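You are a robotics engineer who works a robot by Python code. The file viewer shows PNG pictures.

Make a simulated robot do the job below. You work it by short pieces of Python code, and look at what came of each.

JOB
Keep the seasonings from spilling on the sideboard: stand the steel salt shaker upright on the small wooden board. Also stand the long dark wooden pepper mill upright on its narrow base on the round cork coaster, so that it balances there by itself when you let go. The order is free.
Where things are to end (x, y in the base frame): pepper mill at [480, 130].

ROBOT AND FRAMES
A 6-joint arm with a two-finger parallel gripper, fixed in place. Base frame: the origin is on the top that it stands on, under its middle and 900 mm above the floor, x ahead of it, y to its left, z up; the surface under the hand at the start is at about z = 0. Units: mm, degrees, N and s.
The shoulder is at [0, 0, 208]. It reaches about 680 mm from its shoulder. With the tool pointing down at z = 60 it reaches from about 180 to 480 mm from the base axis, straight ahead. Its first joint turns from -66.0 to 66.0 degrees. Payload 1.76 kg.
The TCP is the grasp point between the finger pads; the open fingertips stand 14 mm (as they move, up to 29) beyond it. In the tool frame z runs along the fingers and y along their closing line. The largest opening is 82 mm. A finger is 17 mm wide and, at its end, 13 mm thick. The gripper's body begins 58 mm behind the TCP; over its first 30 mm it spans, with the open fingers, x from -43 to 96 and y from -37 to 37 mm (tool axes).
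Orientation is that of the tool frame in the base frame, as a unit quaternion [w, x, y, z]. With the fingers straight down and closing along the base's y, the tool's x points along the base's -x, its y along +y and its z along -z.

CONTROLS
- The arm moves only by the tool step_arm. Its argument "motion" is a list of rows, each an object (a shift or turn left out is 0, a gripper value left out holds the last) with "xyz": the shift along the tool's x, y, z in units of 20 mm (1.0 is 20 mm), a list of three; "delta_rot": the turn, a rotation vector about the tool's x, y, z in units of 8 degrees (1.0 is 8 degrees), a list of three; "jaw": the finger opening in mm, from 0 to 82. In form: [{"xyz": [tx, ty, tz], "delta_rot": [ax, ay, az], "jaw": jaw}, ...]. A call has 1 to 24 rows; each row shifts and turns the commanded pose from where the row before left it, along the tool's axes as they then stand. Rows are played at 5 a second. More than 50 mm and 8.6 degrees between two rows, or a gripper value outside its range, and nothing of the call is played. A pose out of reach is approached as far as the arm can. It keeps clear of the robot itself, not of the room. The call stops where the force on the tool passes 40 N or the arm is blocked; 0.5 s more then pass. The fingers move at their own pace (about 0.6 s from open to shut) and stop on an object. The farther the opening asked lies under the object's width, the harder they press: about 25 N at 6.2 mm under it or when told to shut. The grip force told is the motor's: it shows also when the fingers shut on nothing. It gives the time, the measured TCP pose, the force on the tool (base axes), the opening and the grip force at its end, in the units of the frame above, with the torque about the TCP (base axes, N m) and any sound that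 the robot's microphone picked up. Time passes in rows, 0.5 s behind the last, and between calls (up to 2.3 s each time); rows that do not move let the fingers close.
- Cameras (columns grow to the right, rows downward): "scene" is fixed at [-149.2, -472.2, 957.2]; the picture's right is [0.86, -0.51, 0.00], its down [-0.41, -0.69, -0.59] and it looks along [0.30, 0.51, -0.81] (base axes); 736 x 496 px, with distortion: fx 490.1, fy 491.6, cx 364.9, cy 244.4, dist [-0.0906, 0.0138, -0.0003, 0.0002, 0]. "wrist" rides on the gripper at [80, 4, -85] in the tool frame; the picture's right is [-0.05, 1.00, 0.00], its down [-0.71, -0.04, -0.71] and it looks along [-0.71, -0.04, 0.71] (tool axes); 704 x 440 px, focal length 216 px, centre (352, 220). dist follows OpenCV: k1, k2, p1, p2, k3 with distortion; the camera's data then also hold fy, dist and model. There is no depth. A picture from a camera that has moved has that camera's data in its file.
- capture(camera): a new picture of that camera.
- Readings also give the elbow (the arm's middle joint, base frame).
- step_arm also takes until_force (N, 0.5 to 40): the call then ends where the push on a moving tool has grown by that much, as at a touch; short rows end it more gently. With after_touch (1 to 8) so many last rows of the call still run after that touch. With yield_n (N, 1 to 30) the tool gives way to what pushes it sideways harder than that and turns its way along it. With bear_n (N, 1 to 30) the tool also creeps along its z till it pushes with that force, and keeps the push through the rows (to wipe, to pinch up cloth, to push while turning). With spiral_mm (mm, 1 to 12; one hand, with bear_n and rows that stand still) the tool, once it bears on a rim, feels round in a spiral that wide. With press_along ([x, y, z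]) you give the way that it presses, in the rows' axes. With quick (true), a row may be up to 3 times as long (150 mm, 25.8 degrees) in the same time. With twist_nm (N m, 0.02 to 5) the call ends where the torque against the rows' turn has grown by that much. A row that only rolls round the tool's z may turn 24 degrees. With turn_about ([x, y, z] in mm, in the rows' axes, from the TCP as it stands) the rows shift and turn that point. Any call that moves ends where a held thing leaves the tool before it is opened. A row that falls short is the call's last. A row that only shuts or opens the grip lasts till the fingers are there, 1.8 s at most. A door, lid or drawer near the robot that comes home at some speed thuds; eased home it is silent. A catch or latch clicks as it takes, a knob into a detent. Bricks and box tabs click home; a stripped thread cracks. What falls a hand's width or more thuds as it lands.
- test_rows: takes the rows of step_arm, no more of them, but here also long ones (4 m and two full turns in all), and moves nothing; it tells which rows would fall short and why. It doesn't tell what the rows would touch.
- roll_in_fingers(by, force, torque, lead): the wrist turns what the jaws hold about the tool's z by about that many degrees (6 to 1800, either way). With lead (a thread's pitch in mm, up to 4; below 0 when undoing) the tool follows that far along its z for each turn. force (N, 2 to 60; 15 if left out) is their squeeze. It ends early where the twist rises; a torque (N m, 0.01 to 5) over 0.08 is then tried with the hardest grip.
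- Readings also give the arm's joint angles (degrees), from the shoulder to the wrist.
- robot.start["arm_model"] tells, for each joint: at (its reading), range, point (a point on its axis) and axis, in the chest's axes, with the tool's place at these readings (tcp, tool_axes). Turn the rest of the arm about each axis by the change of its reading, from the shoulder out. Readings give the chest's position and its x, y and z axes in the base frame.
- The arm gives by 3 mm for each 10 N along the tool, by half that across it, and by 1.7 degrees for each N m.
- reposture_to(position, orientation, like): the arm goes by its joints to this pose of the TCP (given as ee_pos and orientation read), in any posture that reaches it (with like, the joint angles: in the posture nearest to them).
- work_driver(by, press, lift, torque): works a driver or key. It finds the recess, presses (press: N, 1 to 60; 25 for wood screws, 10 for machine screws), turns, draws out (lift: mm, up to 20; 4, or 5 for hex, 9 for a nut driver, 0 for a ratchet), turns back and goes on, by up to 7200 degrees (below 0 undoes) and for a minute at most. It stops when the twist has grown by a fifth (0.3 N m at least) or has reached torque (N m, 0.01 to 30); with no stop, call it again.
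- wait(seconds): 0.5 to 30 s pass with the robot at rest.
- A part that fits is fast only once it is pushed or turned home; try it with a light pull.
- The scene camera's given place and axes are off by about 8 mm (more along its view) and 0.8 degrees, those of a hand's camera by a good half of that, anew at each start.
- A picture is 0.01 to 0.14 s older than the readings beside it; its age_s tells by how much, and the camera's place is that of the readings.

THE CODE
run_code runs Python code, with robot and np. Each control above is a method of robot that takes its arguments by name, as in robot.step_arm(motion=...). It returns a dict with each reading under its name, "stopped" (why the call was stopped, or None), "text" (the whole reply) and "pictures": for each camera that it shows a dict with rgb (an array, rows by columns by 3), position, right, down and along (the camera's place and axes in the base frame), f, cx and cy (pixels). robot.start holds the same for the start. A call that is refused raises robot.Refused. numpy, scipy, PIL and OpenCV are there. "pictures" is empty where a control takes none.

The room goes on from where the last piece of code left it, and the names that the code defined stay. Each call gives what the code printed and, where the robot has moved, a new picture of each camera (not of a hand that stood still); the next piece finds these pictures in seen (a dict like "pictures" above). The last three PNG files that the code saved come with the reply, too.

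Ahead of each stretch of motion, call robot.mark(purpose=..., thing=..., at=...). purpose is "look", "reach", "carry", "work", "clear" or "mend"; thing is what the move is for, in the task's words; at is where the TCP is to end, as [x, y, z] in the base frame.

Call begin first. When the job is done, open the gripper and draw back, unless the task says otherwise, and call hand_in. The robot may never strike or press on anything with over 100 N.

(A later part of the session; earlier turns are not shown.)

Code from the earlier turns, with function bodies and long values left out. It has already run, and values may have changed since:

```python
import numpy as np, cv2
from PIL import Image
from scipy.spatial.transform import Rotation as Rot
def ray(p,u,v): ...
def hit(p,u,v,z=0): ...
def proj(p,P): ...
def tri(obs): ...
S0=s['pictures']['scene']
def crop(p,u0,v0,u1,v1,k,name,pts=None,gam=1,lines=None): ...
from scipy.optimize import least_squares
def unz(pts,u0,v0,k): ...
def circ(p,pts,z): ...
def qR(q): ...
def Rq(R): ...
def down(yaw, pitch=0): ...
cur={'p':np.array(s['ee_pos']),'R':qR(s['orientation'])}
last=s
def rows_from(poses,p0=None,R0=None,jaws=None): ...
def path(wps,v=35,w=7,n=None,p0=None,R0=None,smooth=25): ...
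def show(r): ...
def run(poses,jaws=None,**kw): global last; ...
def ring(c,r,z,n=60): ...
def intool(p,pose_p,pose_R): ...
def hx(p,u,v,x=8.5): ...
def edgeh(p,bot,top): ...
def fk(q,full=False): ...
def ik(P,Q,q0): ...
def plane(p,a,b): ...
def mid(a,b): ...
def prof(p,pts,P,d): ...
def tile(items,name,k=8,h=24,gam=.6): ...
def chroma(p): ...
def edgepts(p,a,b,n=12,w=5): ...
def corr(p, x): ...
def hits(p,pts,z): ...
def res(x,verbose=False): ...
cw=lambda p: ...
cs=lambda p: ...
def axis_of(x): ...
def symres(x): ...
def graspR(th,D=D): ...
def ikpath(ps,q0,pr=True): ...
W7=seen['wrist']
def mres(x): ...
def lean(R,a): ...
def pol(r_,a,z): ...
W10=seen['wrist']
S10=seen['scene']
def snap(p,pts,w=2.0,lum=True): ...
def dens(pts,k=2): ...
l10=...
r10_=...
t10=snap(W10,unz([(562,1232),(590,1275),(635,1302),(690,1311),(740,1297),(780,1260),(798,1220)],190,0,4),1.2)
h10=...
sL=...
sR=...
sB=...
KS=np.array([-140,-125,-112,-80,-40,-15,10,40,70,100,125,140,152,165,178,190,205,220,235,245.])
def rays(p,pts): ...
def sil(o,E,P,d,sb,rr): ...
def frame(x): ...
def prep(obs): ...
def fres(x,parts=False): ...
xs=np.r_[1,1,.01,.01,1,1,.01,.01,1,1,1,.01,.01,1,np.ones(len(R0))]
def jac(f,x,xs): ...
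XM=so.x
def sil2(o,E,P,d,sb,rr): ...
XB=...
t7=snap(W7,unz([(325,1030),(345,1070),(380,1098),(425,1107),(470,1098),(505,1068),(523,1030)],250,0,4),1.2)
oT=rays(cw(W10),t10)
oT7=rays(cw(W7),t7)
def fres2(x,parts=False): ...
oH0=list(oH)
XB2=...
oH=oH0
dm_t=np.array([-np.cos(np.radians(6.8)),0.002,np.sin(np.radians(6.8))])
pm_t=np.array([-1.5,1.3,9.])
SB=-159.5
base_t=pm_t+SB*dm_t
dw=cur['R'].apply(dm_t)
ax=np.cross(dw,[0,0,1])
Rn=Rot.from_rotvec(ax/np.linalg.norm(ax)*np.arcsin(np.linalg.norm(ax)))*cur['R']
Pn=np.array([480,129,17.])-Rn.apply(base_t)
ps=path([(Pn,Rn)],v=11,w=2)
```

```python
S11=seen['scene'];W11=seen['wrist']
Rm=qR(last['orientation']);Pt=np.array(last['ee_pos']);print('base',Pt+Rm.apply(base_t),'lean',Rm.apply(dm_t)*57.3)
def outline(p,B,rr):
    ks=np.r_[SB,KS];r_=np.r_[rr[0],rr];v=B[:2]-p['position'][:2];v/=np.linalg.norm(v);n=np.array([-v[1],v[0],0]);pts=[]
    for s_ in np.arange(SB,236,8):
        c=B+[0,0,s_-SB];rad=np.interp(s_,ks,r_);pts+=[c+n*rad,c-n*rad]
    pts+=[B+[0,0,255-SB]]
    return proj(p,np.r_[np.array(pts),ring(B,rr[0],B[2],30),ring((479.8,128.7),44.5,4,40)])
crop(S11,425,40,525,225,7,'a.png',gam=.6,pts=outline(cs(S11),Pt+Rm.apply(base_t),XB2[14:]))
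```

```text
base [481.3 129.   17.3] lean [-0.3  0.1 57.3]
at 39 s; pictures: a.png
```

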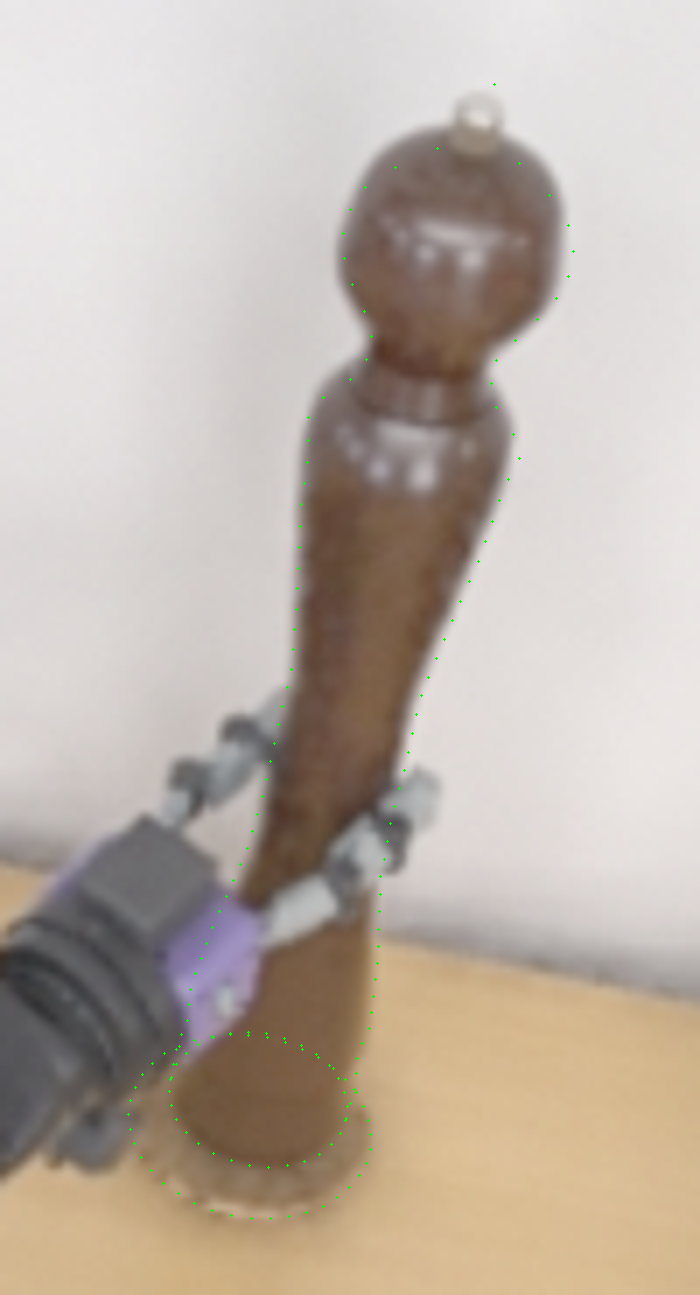

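```python
ps=path([(cur['p']+[-1.2,0,-19],cur['R'])],n=8)
robot.mark(purpose='carry',thing='pepper mill',at=[471,125.5,161])
r=run(ps,until_force=6)
```

```text
{'time': 40.9, 'ee_pos': [471.5, 126.2, 162.5], 'orientation': [0.743, -0.085, 0.657, 0.097], 'wrist_force': [0.7, -0.1, -3.3], 'wrist_torque': [0.04, 0.0, -0.02], 'grip_width': 42.4, 'grasp_force': 24.7, 'joint angles': [-14.7, 43.1, 0.0, 114.1, -0.9, -74.2, -0.8], 'stopped': "stopped in row 7: the force on the tool changed by as much as was asked; the commanded pose now lies on the row's line, as far along as the tool got"}
  > stopped in row 7: the force on the tool changed by as much as was asked; the commanded pose now lies on the row's line, as far along as the tool got
at 41 s; pictures: scene, wrist
```

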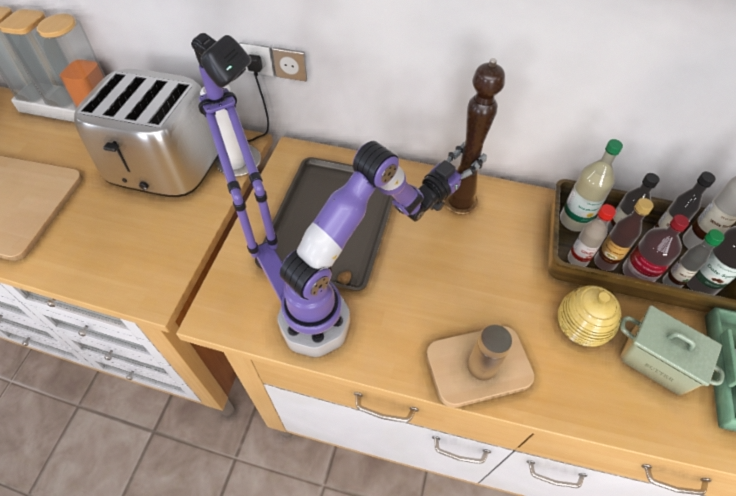

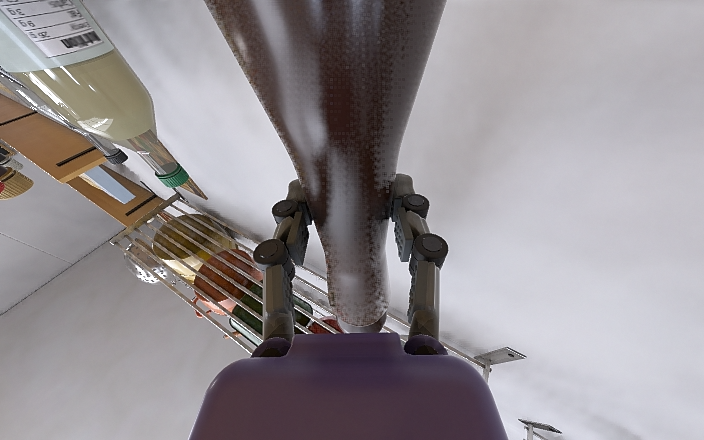

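```python
pa=(cur['p']+[0,0,-0.7],cur['R'])
robot.mark(purpose='clear',thing='pepper mill',at=list(pa[0]))
r=run([pa,pa,pa],[None,None,64])
S12=robot.capture(camera='scene')['pictures']['scene']
crop(S12,425,40,525,225,7,'a.png',gam=.6,pts=outline(cs(S12),np.array([479.8,129.5,5]),XB2[14:]))
```

```text
{'time': 42.0, 'ee_pos': [471.4, 126.1, 162.1], 'orientation': [0.743, -0.085, 0.656, 0.098], 'wrist_force': [0.0, 0.3, -0.2], 'wrist_torque': [-0.01, 0.01, 0.0], 'grip_width': 64.1, 'grasp_force': 0.1, 'joint angles': [-14.7, 43.3, 0.0, 114.0, -1.0, -74.4, -0.8], 'stopped': None}
at 42 s; pictures: scene, wrist, a.png
```

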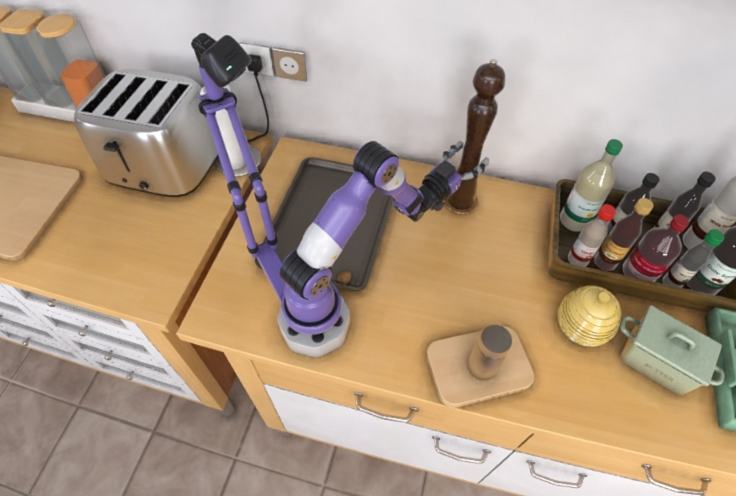

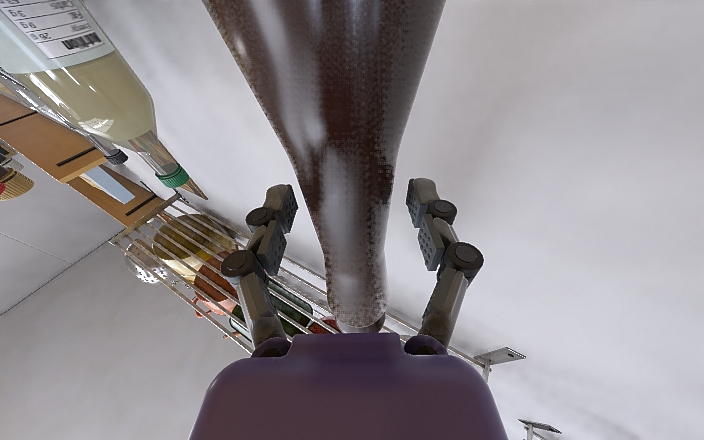

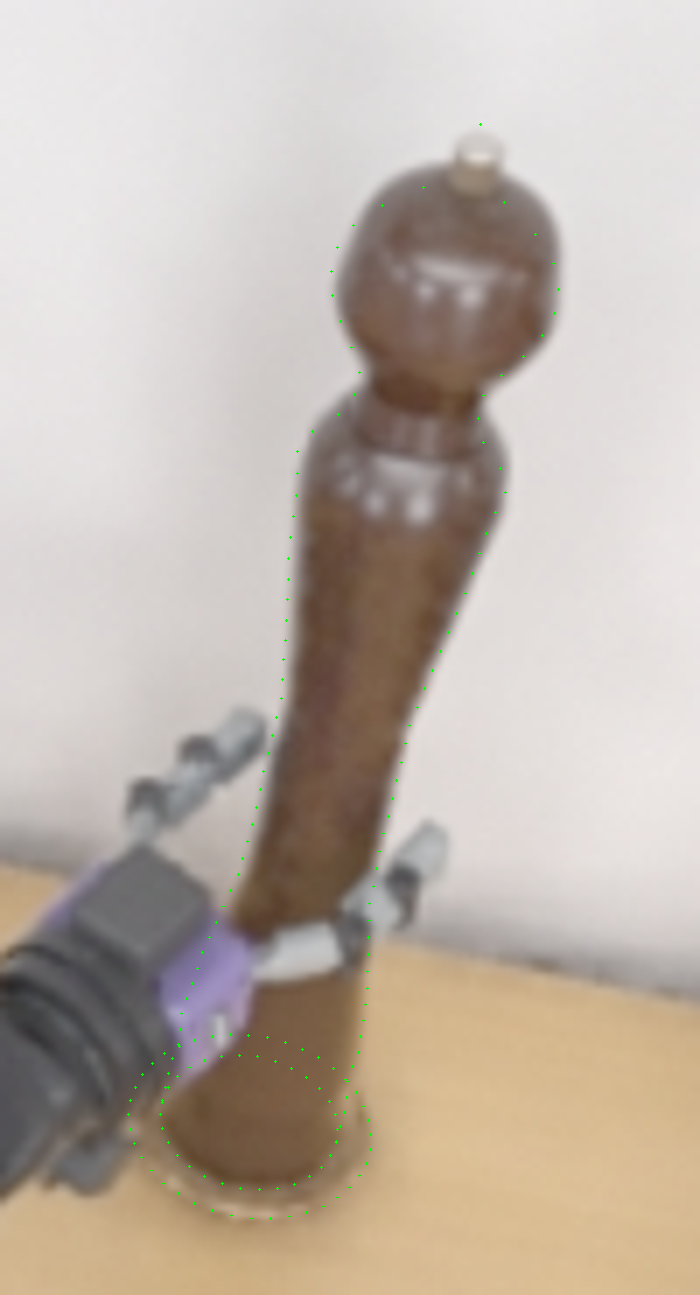

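```python
u=np.array([np.cos(np.radians(15)),np.sin(np.radians(15)),0]);p0=cur['p'].copy()
ps=path([(p0-45*u+[0,0,3],cur['R']),(p0-110*u+[0,0,45],down(15,80))],v=22,w=5)
ikpath(ps,last['joint angles']);t=robot.test_rows(motion=rows_from(ps))['text'];print(t)
if 'every row' in t:
    robot.mark(purpose='clear',thing='pepper mill',at=list(ps[-1][0]))
    r=run(ps,[82]+[None]*(len(ps)-1))
```

```text
[465.3 124.5 161.9] [-15.9  42.7   0.  115.6   4.2 -75.2   4. ] 0.0
[450.8 120.7 162.5] [-17.5  41.1   0.  119.8  12.6 -77.7  12. ] 0.0
[431.7 115.5 164.4] [-13.5  38.4   0.  125.6  -8.1 -81.   -7.8] 0.0
[413.9 110.8 168.4] [-11.2  32.8   0.  131.8 -17.6 -77.6 -16.9] 0.4
[396.8 106.2 177.4] [-15.6  23.5   0.  137.9   2.1 -70.4   2. ] 0.0
[380.7 101.9 190.5] [-15.2  13.3   0.  142.6   0.5 -60.4   0.5] 0.0
[369.7  98.9 201.8] [-15.1   5.3   0.  144.9   0.1 -51.5   0.1] 0.0
[365.2  97.7 206.8] [-15.    1.9   0.  145.5   0.1 -47.4   0.1] 0.0
every row is in reach
{'time': 44.4, 'ee_pos': [365.2, 97.4, 207.1], 'orientation': [0.634, -0.103, 0.762, 0.086], 'wrist_force': [0.0, 0.0, 0.2], 'wrist_torque': [0.04, 0.01, 0.01], 'grip_width': 81.7, 'grasp_force': 0.0, 'joint angles': [-13.4, 1.0, 0.0, 145.9, -3.0, -46.5, -2.4], 'stopped': None}
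at 44 s; pictures: scene, wrist
```

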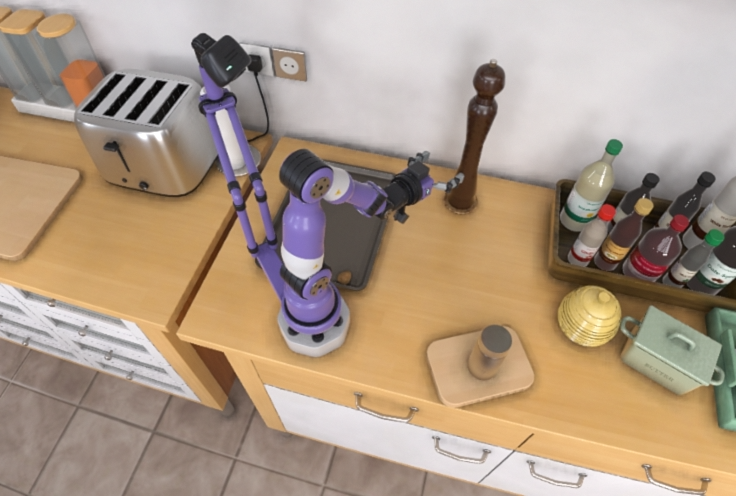

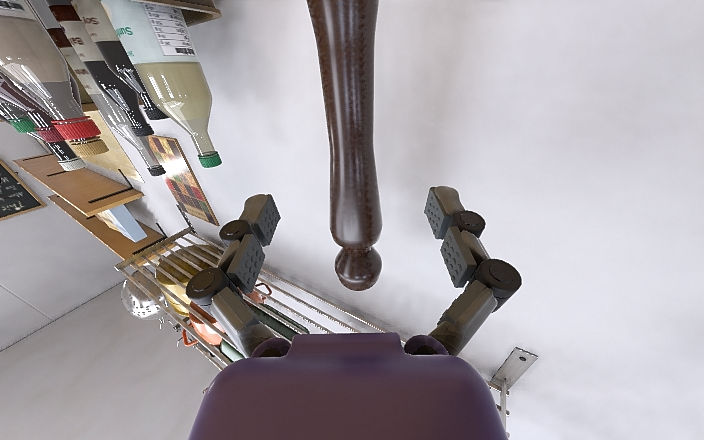

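```python
S13=robot.capture(camera='scene')['pictures']['scene']
crop(S13,430,170,495,225,14,'a.png',gam=.7,pts=proj(cs(S13),np.r_[ring((480,130),32.5,5,40),ring((479.8,128.7),44.5,4,40)]))
a=S0['rgb'].astype(float);b=S13['rgb'].astype(float);b*=a.mean((0,1))/b.mean((0,1))
Image.fromarray(np.clip(np.abs(a-b)*3,0,255).astype(np.uint8)).resize((1472,992)).save('b.png')
```

```text
at 44 s; pictures: a.png, b.png
```

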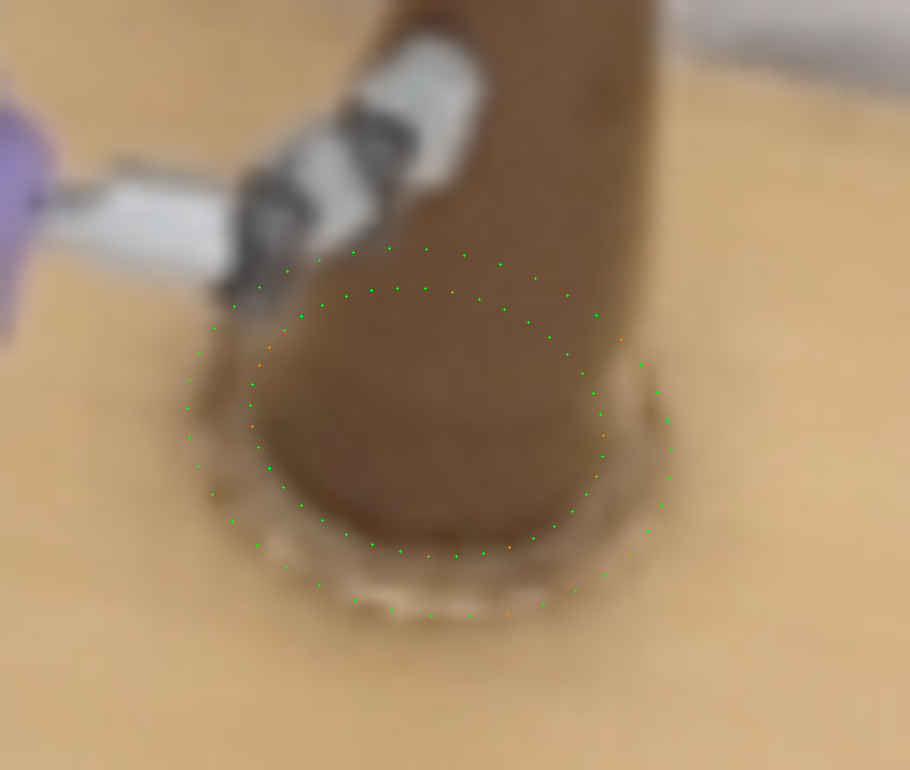

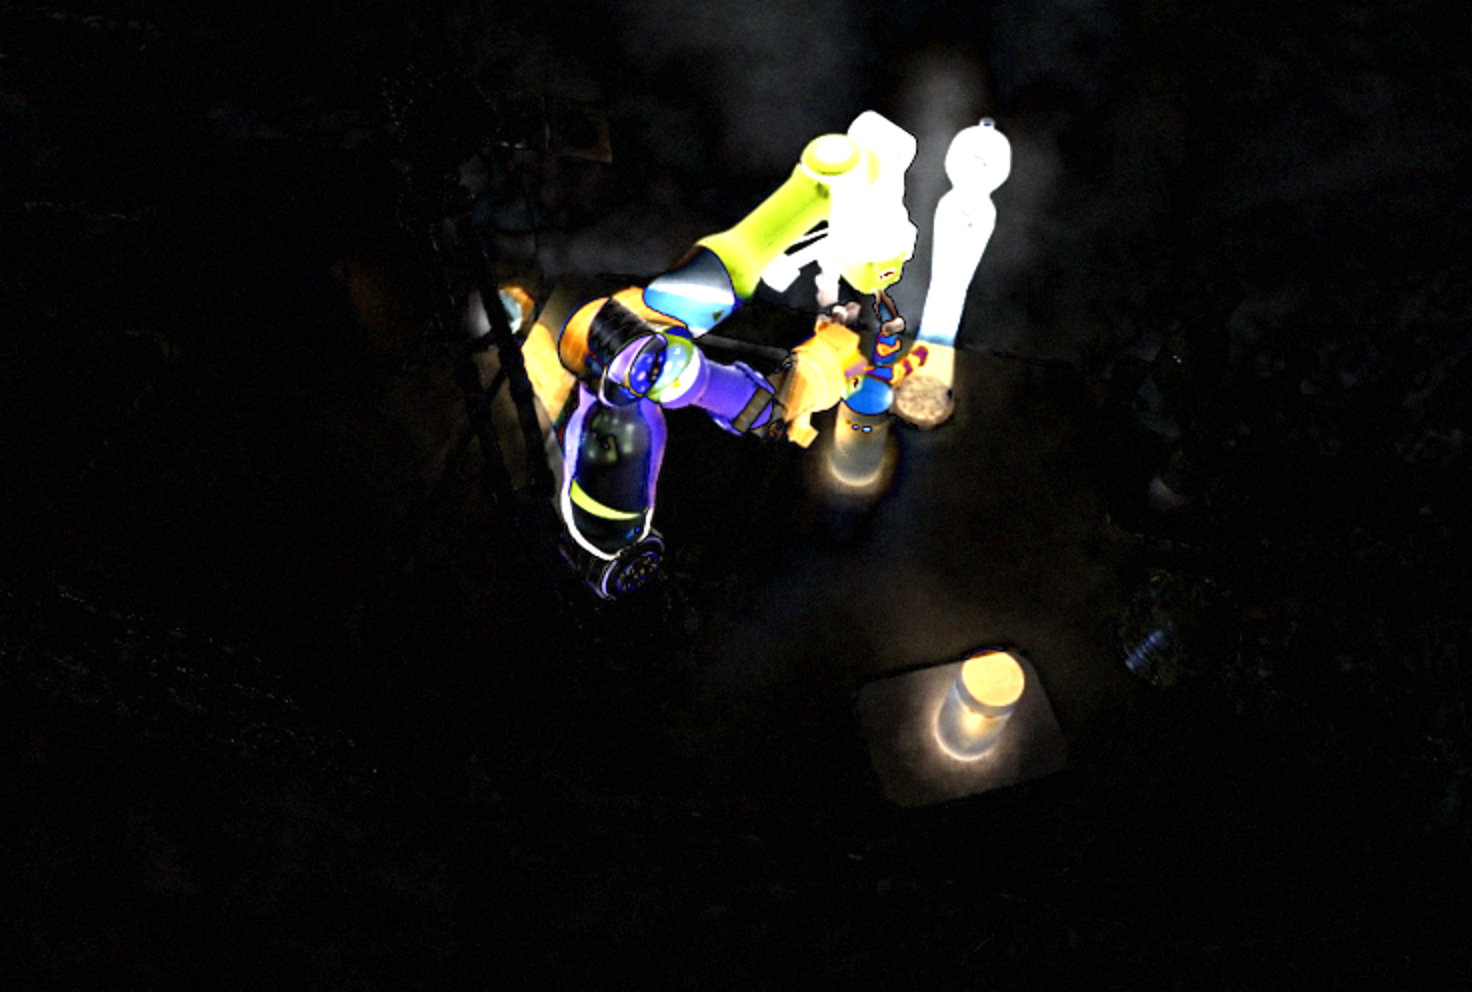

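Request:
hand_in()

```text
Handed in.
```

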